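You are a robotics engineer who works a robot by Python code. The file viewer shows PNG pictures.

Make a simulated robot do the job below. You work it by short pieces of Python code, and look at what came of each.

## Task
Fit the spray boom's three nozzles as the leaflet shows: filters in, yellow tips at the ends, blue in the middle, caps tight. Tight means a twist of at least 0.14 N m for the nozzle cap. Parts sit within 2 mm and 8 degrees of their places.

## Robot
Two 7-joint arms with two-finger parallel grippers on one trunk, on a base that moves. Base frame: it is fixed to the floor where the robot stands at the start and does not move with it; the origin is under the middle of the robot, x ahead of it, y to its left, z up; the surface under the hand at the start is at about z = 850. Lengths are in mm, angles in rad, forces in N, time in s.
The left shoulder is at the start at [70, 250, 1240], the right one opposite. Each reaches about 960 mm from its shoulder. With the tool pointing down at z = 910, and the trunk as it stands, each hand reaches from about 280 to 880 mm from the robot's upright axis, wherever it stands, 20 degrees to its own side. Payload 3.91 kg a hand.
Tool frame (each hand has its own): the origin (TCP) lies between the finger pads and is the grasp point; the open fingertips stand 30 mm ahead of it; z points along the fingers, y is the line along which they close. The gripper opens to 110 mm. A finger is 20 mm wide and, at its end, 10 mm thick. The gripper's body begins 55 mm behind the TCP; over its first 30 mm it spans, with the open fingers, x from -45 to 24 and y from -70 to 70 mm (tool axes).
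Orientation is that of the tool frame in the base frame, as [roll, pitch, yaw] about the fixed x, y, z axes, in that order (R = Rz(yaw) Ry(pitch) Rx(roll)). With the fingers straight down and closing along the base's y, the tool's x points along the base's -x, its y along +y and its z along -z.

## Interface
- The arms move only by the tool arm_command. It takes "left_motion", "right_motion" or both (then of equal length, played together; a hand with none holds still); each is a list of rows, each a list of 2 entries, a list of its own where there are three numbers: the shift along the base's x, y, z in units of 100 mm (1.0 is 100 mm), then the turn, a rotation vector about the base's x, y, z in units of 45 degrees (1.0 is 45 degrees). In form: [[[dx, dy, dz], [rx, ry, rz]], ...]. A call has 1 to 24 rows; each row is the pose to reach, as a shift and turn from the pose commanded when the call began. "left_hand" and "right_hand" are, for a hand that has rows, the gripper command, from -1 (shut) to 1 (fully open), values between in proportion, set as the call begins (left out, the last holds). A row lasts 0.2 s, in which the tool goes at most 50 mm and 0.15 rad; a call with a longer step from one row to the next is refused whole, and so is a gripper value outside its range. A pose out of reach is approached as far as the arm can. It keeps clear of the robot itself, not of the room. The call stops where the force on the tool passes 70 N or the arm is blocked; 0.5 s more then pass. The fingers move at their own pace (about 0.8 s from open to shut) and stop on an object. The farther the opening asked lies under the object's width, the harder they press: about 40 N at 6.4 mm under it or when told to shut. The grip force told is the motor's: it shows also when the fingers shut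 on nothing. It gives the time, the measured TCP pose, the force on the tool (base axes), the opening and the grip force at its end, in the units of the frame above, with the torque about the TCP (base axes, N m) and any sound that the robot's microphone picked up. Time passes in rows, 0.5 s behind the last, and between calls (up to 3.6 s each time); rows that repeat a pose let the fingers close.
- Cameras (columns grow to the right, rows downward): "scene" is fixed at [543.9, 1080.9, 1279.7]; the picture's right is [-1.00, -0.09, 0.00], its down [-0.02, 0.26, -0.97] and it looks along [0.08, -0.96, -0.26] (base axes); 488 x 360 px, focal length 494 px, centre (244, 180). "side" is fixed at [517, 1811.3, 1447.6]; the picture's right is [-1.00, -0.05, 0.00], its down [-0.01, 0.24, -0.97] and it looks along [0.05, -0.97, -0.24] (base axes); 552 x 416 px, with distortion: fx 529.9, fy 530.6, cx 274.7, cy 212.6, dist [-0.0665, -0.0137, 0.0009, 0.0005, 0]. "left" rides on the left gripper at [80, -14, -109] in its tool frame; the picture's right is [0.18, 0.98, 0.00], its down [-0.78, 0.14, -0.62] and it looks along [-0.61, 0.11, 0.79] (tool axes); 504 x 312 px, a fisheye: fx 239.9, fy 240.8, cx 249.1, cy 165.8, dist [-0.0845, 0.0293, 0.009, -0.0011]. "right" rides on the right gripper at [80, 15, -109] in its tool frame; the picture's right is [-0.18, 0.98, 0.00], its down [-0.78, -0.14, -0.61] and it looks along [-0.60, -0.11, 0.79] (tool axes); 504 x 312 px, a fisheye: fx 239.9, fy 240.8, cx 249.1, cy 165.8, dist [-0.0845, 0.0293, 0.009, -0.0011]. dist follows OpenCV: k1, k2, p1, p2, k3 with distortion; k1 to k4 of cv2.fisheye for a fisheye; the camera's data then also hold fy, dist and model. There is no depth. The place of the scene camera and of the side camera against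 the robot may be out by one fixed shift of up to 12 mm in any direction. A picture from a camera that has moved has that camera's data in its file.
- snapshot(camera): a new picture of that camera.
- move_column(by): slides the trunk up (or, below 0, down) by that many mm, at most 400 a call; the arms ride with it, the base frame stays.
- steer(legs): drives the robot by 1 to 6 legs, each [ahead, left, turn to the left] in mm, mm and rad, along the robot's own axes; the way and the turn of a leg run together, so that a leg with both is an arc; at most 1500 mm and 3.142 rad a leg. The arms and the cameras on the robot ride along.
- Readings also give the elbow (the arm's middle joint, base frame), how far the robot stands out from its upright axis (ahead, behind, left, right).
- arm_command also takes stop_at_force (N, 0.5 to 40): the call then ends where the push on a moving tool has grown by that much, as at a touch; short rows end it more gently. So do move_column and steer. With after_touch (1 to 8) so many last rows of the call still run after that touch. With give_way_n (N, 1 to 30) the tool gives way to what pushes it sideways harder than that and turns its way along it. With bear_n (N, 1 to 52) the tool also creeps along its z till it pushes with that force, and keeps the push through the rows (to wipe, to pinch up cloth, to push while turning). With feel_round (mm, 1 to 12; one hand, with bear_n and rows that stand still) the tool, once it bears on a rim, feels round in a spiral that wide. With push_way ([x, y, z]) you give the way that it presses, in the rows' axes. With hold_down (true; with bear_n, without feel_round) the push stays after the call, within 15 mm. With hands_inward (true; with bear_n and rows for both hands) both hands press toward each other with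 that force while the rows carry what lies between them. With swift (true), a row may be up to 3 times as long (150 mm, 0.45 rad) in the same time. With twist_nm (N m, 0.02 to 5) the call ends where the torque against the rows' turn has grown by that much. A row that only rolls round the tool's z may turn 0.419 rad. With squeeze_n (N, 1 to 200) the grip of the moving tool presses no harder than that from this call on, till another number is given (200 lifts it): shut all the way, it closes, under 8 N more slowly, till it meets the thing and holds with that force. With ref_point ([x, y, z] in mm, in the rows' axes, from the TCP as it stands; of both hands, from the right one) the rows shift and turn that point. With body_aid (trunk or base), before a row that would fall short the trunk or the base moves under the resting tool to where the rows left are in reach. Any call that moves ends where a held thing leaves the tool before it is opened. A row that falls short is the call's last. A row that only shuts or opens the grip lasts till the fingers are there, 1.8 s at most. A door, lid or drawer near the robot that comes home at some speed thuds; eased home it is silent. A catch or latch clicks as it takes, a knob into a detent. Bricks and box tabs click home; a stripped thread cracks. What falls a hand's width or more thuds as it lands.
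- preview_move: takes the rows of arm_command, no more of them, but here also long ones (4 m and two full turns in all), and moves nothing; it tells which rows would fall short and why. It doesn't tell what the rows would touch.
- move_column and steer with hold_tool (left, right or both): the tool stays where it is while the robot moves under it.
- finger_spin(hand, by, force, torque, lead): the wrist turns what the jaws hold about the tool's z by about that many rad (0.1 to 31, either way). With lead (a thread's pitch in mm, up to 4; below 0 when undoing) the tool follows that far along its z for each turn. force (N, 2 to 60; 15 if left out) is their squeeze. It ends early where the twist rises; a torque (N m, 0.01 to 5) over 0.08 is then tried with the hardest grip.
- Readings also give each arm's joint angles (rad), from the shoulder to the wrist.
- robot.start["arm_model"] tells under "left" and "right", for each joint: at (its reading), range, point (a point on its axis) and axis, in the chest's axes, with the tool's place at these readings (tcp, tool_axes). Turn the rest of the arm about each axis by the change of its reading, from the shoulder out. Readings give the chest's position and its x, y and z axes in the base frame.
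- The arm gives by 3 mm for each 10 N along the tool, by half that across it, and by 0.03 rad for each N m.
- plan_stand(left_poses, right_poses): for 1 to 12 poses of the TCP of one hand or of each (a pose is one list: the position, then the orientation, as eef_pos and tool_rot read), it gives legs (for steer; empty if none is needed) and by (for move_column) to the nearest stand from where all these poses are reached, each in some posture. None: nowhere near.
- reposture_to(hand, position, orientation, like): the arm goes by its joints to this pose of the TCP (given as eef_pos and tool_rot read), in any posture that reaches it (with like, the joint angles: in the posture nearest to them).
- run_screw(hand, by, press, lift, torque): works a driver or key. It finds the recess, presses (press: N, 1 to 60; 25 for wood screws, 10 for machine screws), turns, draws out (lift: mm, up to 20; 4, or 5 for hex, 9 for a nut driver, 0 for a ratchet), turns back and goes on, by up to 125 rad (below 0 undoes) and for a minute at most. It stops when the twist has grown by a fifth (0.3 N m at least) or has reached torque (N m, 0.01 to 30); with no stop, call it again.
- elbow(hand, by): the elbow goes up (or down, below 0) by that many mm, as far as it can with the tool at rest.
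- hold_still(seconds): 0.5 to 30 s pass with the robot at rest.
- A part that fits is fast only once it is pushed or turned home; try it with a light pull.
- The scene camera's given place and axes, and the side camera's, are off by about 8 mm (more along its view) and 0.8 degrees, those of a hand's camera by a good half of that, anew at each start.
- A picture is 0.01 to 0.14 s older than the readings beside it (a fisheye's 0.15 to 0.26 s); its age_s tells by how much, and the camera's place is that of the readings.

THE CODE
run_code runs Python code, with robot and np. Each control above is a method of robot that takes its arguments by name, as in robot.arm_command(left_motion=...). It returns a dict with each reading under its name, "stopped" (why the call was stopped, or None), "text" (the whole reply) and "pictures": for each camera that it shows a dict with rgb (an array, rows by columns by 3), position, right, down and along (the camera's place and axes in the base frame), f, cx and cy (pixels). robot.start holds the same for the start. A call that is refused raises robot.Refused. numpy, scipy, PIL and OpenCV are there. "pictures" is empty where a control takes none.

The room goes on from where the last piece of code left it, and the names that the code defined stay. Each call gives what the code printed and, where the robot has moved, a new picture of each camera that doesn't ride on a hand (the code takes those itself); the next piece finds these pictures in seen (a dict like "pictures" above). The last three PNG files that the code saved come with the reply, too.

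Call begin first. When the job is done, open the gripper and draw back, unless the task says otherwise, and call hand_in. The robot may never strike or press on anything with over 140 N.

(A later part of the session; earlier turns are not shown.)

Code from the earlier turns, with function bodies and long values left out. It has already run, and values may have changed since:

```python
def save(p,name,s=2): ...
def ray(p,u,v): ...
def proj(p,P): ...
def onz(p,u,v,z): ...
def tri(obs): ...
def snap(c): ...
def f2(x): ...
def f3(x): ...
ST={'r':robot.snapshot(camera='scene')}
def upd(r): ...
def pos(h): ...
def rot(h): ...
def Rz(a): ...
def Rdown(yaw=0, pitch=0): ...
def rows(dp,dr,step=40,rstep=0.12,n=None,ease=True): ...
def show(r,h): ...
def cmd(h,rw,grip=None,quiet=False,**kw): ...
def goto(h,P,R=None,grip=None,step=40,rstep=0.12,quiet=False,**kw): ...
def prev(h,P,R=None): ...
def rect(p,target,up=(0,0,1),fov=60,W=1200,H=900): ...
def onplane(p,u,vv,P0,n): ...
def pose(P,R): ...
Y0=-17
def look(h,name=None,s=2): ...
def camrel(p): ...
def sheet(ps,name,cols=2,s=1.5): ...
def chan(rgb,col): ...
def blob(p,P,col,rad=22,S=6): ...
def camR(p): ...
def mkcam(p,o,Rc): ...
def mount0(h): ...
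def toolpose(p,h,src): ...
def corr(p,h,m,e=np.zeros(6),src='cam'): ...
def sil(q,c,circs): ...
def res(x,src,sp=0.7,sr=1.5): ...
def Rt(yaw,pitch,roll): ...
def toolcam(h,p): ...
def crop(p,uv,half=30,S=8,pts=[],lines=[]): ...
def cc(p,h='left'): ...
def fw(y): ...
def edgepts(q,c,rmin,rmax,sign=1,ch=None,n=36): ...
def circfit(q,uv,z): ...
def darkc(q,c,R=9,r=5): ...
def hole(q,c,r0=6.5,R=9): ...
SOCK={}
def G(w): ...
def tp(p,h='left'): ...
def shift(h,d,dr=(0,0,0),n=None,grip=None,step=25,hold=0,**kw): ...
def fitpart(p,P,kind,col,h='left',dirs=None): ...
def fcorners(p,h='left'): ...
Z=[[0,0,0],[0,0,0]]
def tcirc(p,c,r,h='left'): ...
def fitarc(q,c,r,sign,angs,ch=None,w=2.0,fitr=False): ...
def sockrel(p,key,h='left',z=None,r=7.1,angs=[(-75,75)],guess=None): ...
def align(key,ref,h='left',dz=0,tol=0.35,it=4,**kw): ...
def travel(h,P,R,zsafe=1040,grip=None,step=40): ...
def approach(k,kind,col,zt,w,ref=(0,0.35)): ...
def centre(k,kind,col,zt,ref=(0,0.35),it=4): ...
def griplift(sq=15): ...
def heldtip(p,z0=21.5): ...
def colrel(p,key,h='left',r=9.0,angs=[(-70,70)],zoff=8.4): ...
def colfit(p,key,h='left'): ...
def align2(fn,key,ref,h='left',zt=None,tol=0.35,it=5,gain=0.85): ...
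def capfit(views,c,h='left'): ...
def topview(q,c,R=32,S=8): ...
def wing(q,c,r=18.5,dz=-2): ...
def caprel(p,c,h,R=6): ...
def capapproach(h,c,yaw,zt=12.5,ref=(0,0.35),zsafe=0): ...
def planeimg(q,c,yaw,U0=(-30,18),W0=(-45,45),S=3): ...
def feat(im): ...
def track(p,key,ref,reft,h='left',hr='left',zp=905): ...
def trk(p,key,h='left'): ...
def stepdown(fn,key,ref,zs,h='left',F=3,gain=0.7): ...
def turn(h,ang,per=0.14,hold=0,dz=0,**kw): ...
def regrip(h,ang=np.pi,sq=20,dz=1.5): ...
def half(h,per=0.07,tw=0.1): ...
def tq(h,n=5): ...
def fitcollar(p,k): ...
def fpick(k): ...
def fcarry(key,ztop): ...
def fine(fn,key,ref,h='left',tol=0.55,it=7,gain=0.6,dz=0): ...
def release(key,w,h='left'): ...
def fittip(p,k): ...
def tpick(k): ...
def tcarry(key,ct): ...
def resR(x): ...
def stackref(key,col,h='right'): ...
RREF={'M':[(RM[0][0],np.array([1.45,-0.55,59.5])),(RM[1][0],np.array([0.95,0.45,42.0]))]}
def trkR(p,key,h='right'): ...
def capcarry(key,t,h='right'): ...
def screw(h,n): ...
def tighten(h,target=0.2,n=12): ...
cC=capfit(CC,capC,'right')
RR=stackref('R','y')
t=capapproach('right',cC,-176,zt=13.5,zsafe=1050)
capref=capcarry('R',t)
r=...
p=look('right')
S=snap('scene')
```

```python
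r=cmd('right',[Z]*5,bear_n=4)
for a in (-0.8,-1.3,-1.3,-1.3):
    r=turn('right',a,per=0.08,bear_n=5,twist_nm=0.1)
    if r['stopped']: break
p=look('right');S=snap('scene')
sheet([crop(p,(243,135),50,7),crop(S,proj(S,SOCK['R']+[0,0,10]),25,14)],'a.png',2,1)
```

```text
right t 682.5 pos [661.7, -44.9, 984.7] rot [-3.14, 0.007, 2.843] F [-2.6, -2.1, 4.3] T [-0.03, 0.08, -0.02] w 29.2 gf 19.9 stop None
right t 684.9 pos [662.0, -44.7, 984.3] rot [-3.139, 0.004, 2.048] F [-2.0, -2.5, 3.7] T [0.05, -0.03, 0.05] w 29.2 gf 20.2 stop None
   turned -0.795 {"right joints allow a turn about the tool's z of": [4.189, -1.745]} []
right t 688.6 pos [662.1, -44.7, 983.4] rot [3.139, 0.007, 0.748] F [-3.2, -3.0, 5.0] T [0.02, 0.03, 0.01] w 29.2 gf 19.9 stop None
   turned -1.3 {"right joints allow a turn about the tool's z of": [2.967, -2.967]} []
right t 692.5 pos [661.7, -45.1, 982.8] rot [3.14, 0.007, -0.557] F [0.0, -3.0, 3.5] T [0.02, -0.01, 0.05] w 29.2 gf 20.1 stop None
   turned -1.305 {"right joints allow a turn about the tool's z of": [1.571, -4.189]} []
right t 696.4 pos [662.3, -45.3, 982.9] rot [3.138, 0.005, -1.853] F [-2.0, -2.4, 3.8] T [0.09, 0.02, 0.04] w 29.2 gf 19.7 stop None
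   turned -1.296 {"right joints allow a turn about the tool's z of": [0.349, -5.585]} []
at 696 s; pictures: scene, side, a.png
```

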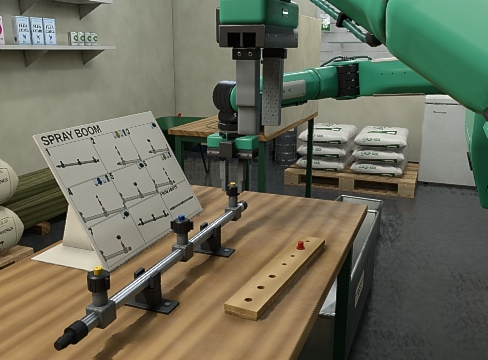

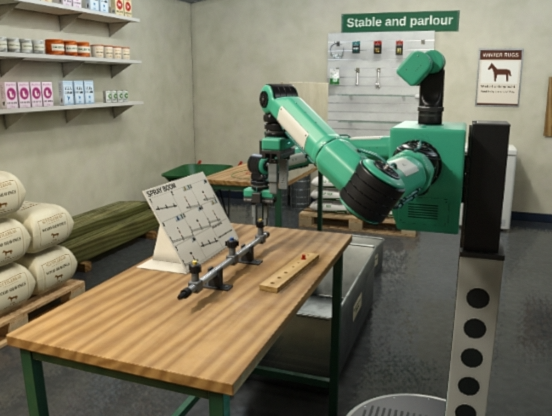

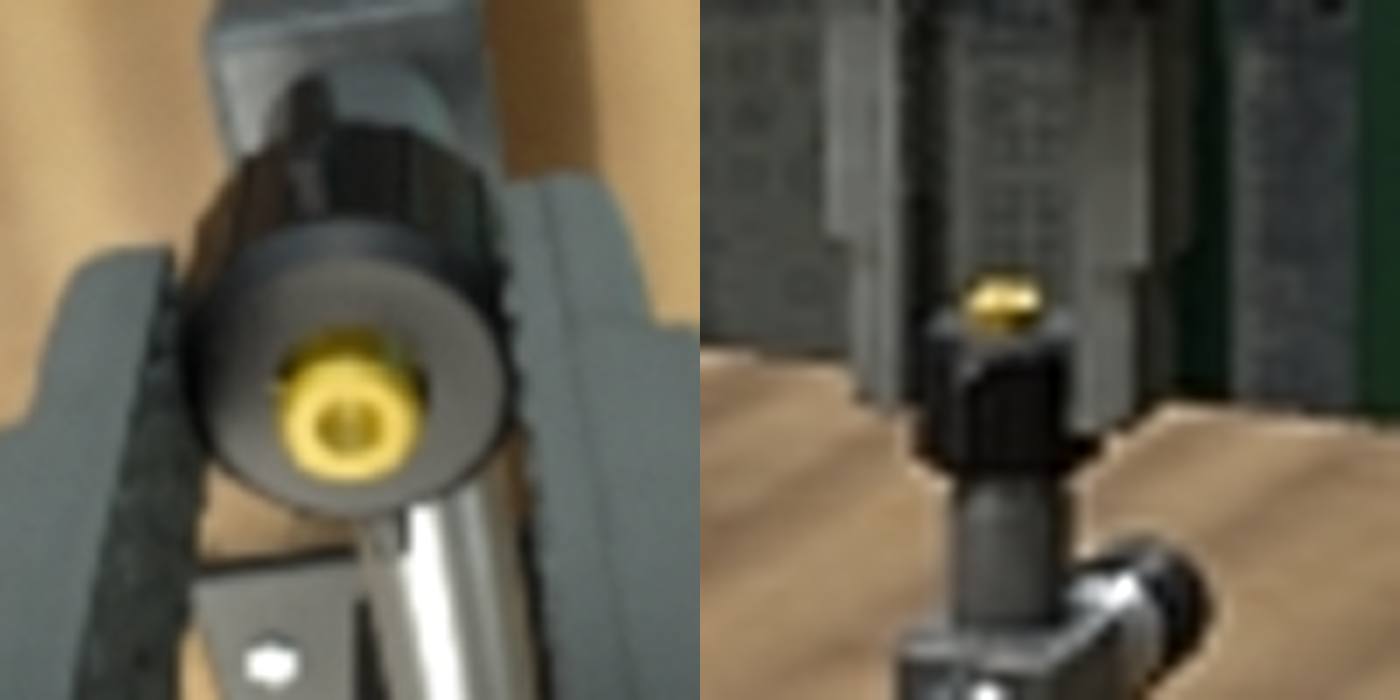

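```python
ims,done=screw('right',3);print(done)
p=look('right');S=snap('scene')
sheet(ims+[crop(p,(248,140),45,5),crop(S,proj(S,SOCK['R']+[0,0,10]),25,9)],'a.png',3,1)
```

```text
turned 3.139 {"right joints allow a turn about the tool's z of": [3.491, -2.443]} []
right t 706.7 pos [661.6, -45.2, 982.2] rot [-3.14, 0.007, 1.287] F [-2.6, 1.1, 0.1] T [0.09, -0.03, 0.01] w 28.9 gf 24.0 stop None
right t 710.1 pos [662.2, -44.8, 981.4] rot [-3.14, 0.007, 0.243] F [-2.9, 1.6, 5.0] T [-0.03, 0.05, 0.0] w 28.9 gf 23.4 stop None
   turned -1.044 {"right joints allow a turn about the tool's z of": [2.443, -3.491]} []
right t 713.5 pos [662.1, -44.9, 980.9] rot [-3.14, 0.006, -0.808] F [1.2, 2.2, 3.0] T [0.06, -0.01, 0.01] w 28.9 gf 23.8 stop None
   turned -1.051 {"right joints allow a turn about the tool's z of": [1.396, -4.538]} []
right t 716.9 pos [661.6, -45.3, 980.6] rot [-3.14, 0.007, -1.855] F [-1.7, 1.0, 3.3] T [0.02, 0.0, 0.06] w 28.9 gf 23.0 stop None
   turned -1.047 {"right joints allow a turn about the tool's z of": [0.349, -5.585]} []
   turned 3.139 {"right joints allow a turn about the tool's z of": [3.491, -2.443]} []
right t 726.3 pos [661.6, -44.8, 981.4] rot [-3.139, 0.004, 1.291] F [-2.2, 1.9, -0.6] T [0.05, -0.04, -0.03] w 28.7 gf 23.6 stop None
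right t 729.7 pos [662.7, -45.5, 980.9] rot [-3.142, 0.004, 0.241] F [-3.1, 1.8, 3.3] T [0.04, -0.01, 0.06] w 28.7 gf 23.0 stop None
   turned -1.05 {"right joints allow a turn about the tool's z of": [2.443, -3.491]} []
right t 733.1 pos [662.7, -45.6, 980.4] rot [-3.141, 0.005, -0.806] F [-2.9, 1.5, 3.5] T [0.03, 0.01, 0.04] w 28.7 gf 23.3 stop None
   turned -1.047 {"right joints allow a turn about the tool's z of": [1.396, -4.538]} []
right t 736.5 pos [662.6, -45.3, 978.6] rot [3.139, 0.003, -1.854] F [-2.7, 1.8, 3.4] T [0.01, 0.0, 0.05] w 28.7 gf 23.6 stop None
   turned -1.048 {"right joints allow a turn about the tool's z of": [0.349, -5.585]} []
   turned 3.14 {"right joints allow a turn about the tool's z of": [3.491, -2.443]} []
right t 746.2 pos [661.7, -45.0, 979.2] rot [3.14, 0.005, 1.286] F [-1.5, 1.7, -0.2] T [0.03, 0.01, 0.02] w 28.7 gf 23.3 stop None
right t 749.6 pos [661.3, -44.6, 978.7] rot [3.141, 0.005, 0.242] F [-3.5, 0.8, 3.1] T [0.04, -0.01, 0.04] w 28.7 gf 22.9 stop None
   turned -1.044 {"right joints allow a turn about the tool's z of": [2.443, -3.491]} []
right t 751.0 pos [660.6, -45.8, 978.8] rot [-3.141, 0.005, 0.004] F [-1.7, 1.5, -0.1] T [0.03, -0.06, -0.09] w 28.7 gf 23.0 stop stopped in row 5 (right hand): the torque grew by the amount asked; the commanded pose is now the measured one
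   turned -0.238 {"right joints allow a turn about the tool's z of": [2.269, -3.665]} []
tq -0.11666666666666665 [-0.1, -0.15, -0.1]
True
at 753 s; pictures: scene, side, a.png
```

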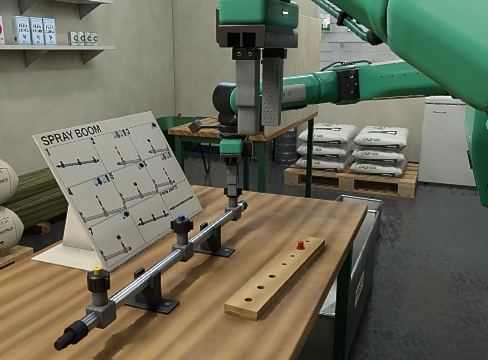

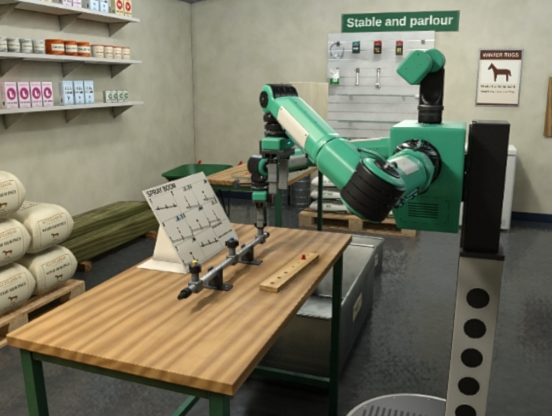

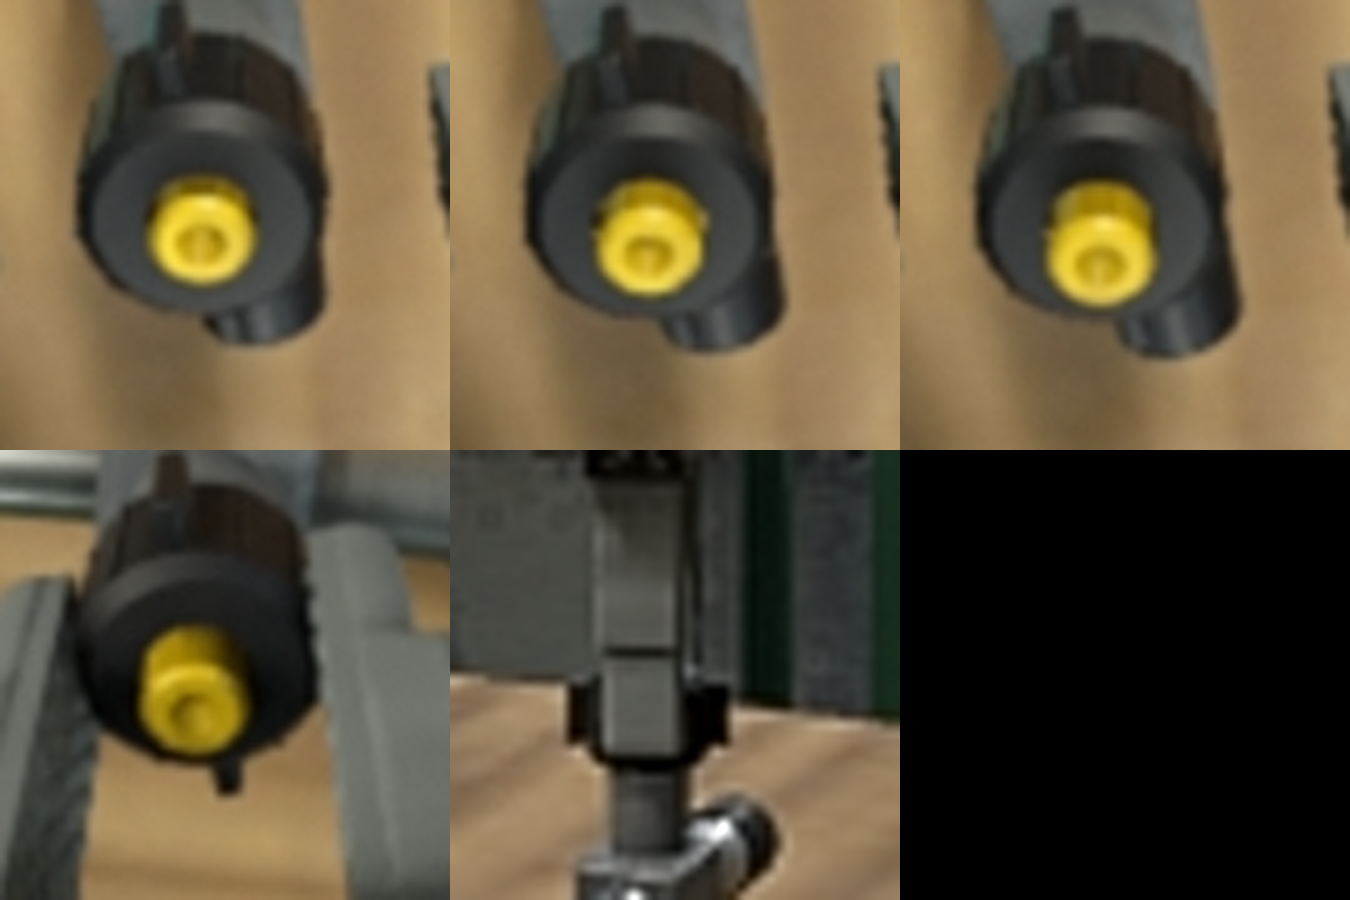

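```python
tighten('right',target=0.195,n=8)
print(ST['r']['text'])
```

```text
right t 753.2 pos [660.6, -45.8, 978.8] rot [-3.141, 0.005, -0.02] F [-2.7, 3.2, 1.3] T [0.01, -0.02, 0.15] w 28.7 gf 23.1 stop None
   turned -0.024 {"right joints allow a turn about the tool's z of": [2.269, -3.665]} []
tq 0.155 [0.14, 0.18, 0.15]
right t 755.5 pos [660.6, -45.8, 978.8] rot [3.141, 0.005, -0.059] F [0.7, 2.1, 2.2] T [0.02, -0.06, 0.13] w 28.7 gf 23.2 stop None
   turned -0.039 {"right joints allow a turn about the tool's z of": [2.094, -3.84]} []
tq 0.168 [0.21, 0.18, 0.15]
right t 757.6 pos [660.6, -45.8, 978.8] rot [-3.14, 0.005, -0.1] F [-0.3, 2.6, 0.7] T [-0.02, -0.06, 0.16] w 28.7 gf 23.0 stop None
   turned -0.038 {"right joints allow a turn about the tool's z of": [2.094, -3.84]} []
tq 0.17 [0.2, 0.19, 0.13]
right t 759.7 pos [660.6, -45.8, 978.8] rot [3.141, 0.005, -0.138] F [-1.7, 2.1, 0.7] T [0.02, -0.04, 0.21] w 28.7 gf 23.4 stop None
   turned -0.038 {"right joints allow a turn about the tool's z of": [2.094, -3.84]} []
tq 0.198 [0.23, 0.18, 0.17]
time_s: 761.2
left_eef_pos: [568.8, 542.6, 1222.8]
left_tool_rot: [3.14, 0.0, 2.844]
left_force: [-0.9, -0.6, 0.7]
left_mean force: [0.12, -0.29, 0.11]
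left_ft_torque: [0.01, 0.01, -0.01]
left_grip_width: 59.9
left_grip_force: 0.2
left_joint angles: [1.798, 1.522, -1.25, 2.171, -1.234, 2.007, -2.417]
left_elbow: [375.3, 814.5, 1252.3]
right_eef_pos: [660.6, -45.7, 978.8]
right_tool_rot: [3.14, 0.007, -0.135]
right_force: [-1.4, 2.5, 0.0]
right_mean force: [-1.45, 1.37, -0.67]
right_ft_torque: [0.04, -0.04, 0.17]
right_grip_width: 28.7
right_grip_force: 23.2
right_joint angles: [1.428, 0.454, -1.538, 1.529, -1.695, 1.539, 0.918]
right_elbow: [377.9, -291.6, 1185.8]
trunk travel left (down, up): [-672.0, 268.0]
robot x, y, heading: [88.1, 223.2, -0.295]
stands out: [739.0, 290.0, 724.0, 478.0]
chest position: [87.9, 226.5, 1237.3]
chest axes: [[0.9565, -0.2917, -0.0031], [0.2917, 0.9565, -0.0015], [0.0034, 0.0005, 1.0]]
at 761 s; pictures: scene, side
```

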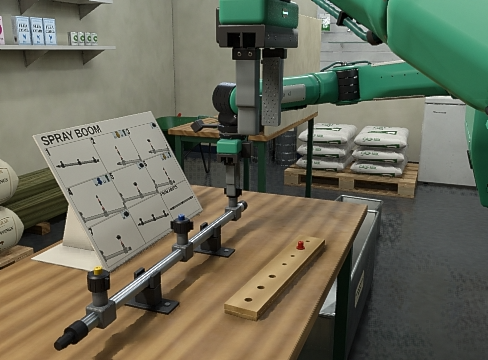

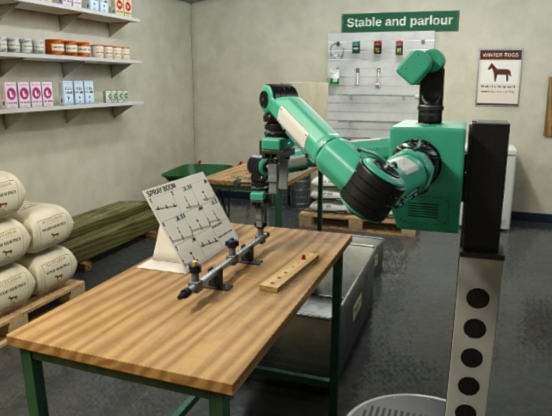

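```python
r=turn('right',-0.035,per=0.02,twist_nm=0.35);print(tq('right',4))
cmd('right',[Z]*3,grip=G(60),quiet=True);print('zero',tq('right',4))
shift('right',[0,0,60],n=4,quiet=True)
turn('right',1.6,quiet=True)
ims=[];FIN={}
for key in ('R','M'):
    travel('right',SOCK[key]+[0,0,75]-fw(Y0)*45,Rdown(Y0),zsafe=1040)
    p=look('right');FIN[key]=p;ims.append(rect(cc(p,'right'),SOCK[key]+[0,0,0],fov=24,W=500,H=600)['rgb'])
goto('right',[620,60,1120],Rdown(Y0),quiet=True)
goto('right',[430,-200,1200],Rdown(Y0),grip=1)
goto('left',[700,470,1120],Rdown(Y0),quiet=True)
travel('left',SOCK['L']+[0,0,75]-fw(Y0)*45,Rdown(Y0),zsafe=1040)
p=look('left');FIN['L']=p;ims.append(rect(cc(p),SOCK['L'],fov=24,W=500,H=600)['rgb'])
sheet(ims[::-1],'a.png',3,1)
goto('left',[760,445,1100],Rdown(Y0),quiet=True)
goto('left',[560,480,1240],Rdown(Y0),grip=1)
S=snap('scene');save(S,'b.png',3)
```

```text
right t 761.8 pos [660.6, -45.7, 978.7] rot [3.14, 0.005, -0.174] F [-3.0, 1.9, -0.1] T [-0.02, -0.07, 0.28] w 28.7 gf 23.4 stop None
   turned -0.039 {"right joints allow a turn about the tool's z of": [2.094, -3.84]} []
(np.float64(0.20750000000000002), [0.2, 0.22, 0.22, 0.19])
zero (np.float64(-0.005), [0.01, -0.02, 0.0, -0.01])
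   turned 1.601 {"right joints allow a turn about the tool's z of": [3.665, -2.269]} []
right t 783.6 pos [426.8, -198.6, 1194.4] rot [3.141, 0.003, 2.85] F [0.6, 0.3, 1.3] T [0.0, -0.01, 0.04] w 109.6 gf 0.0 stop None
left t 791.6 pos [556.6, 484.1, 1241.1] rot [3.14, -0.001, 2.848] F [0.6, 0.2, 0.4] T [-0.01, -0.01, -0.01] w 109.7 gf 0.1 stop None
at 792 s; pictures: scene, side, a.png, b.png
```

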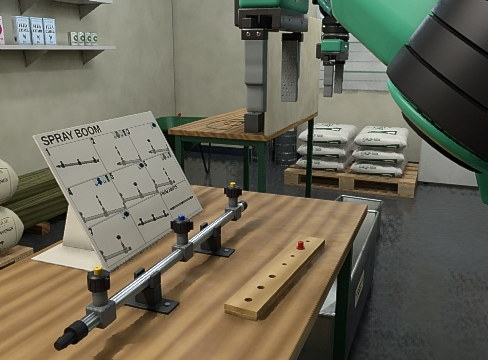

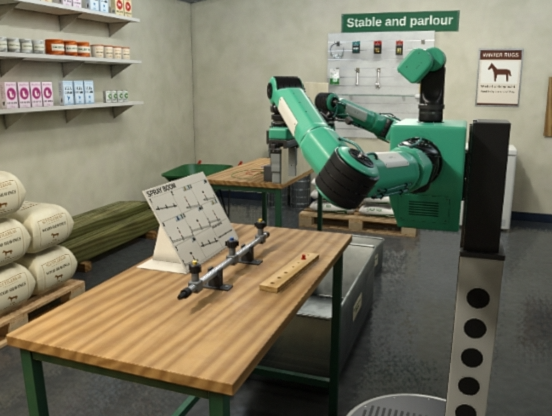

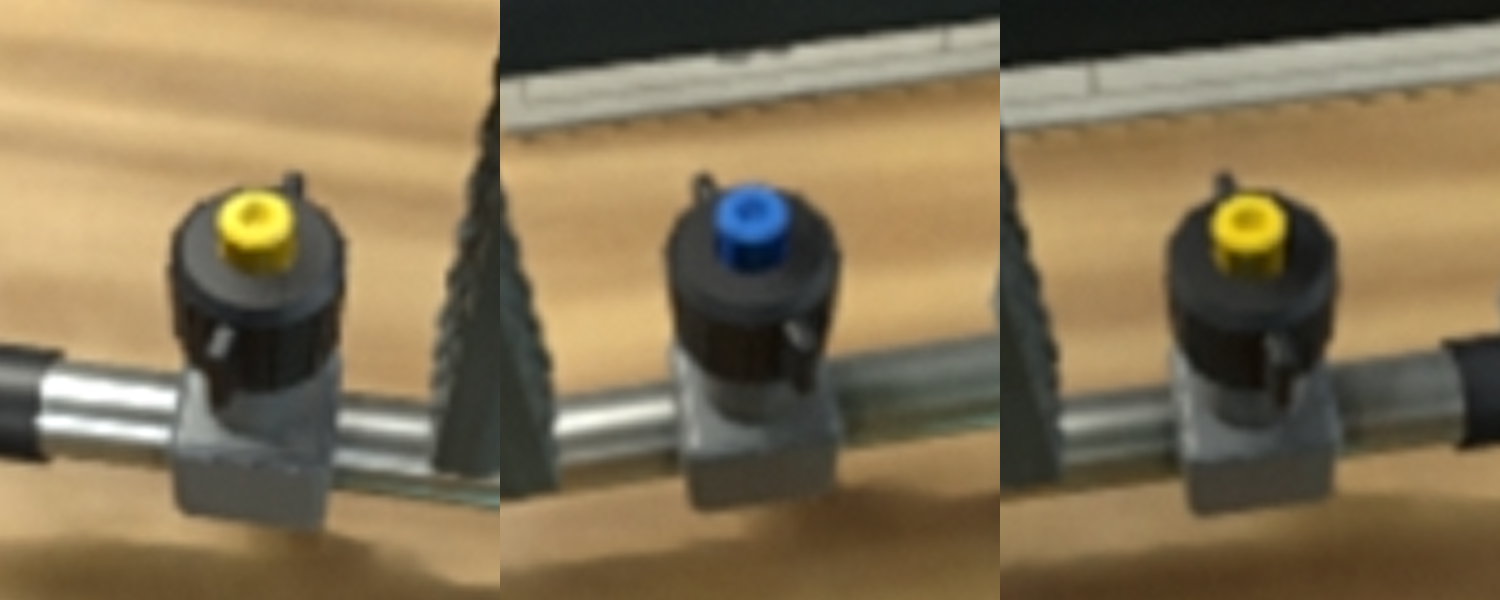

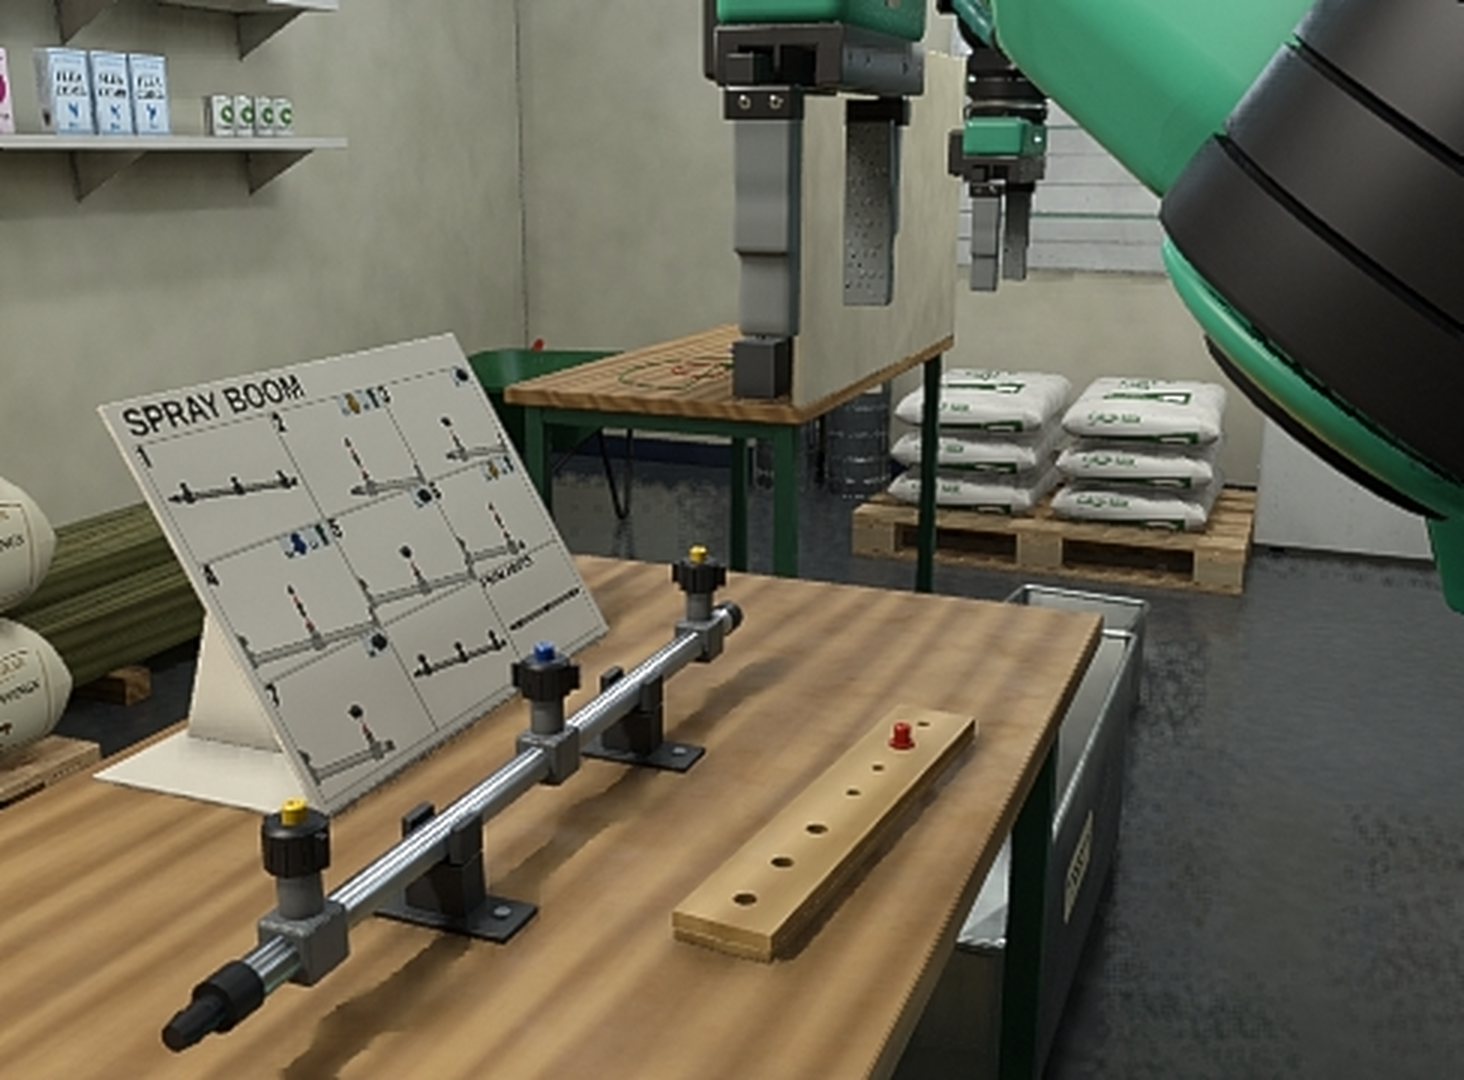

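Request:
hand_in()

```text
Handed in.
```

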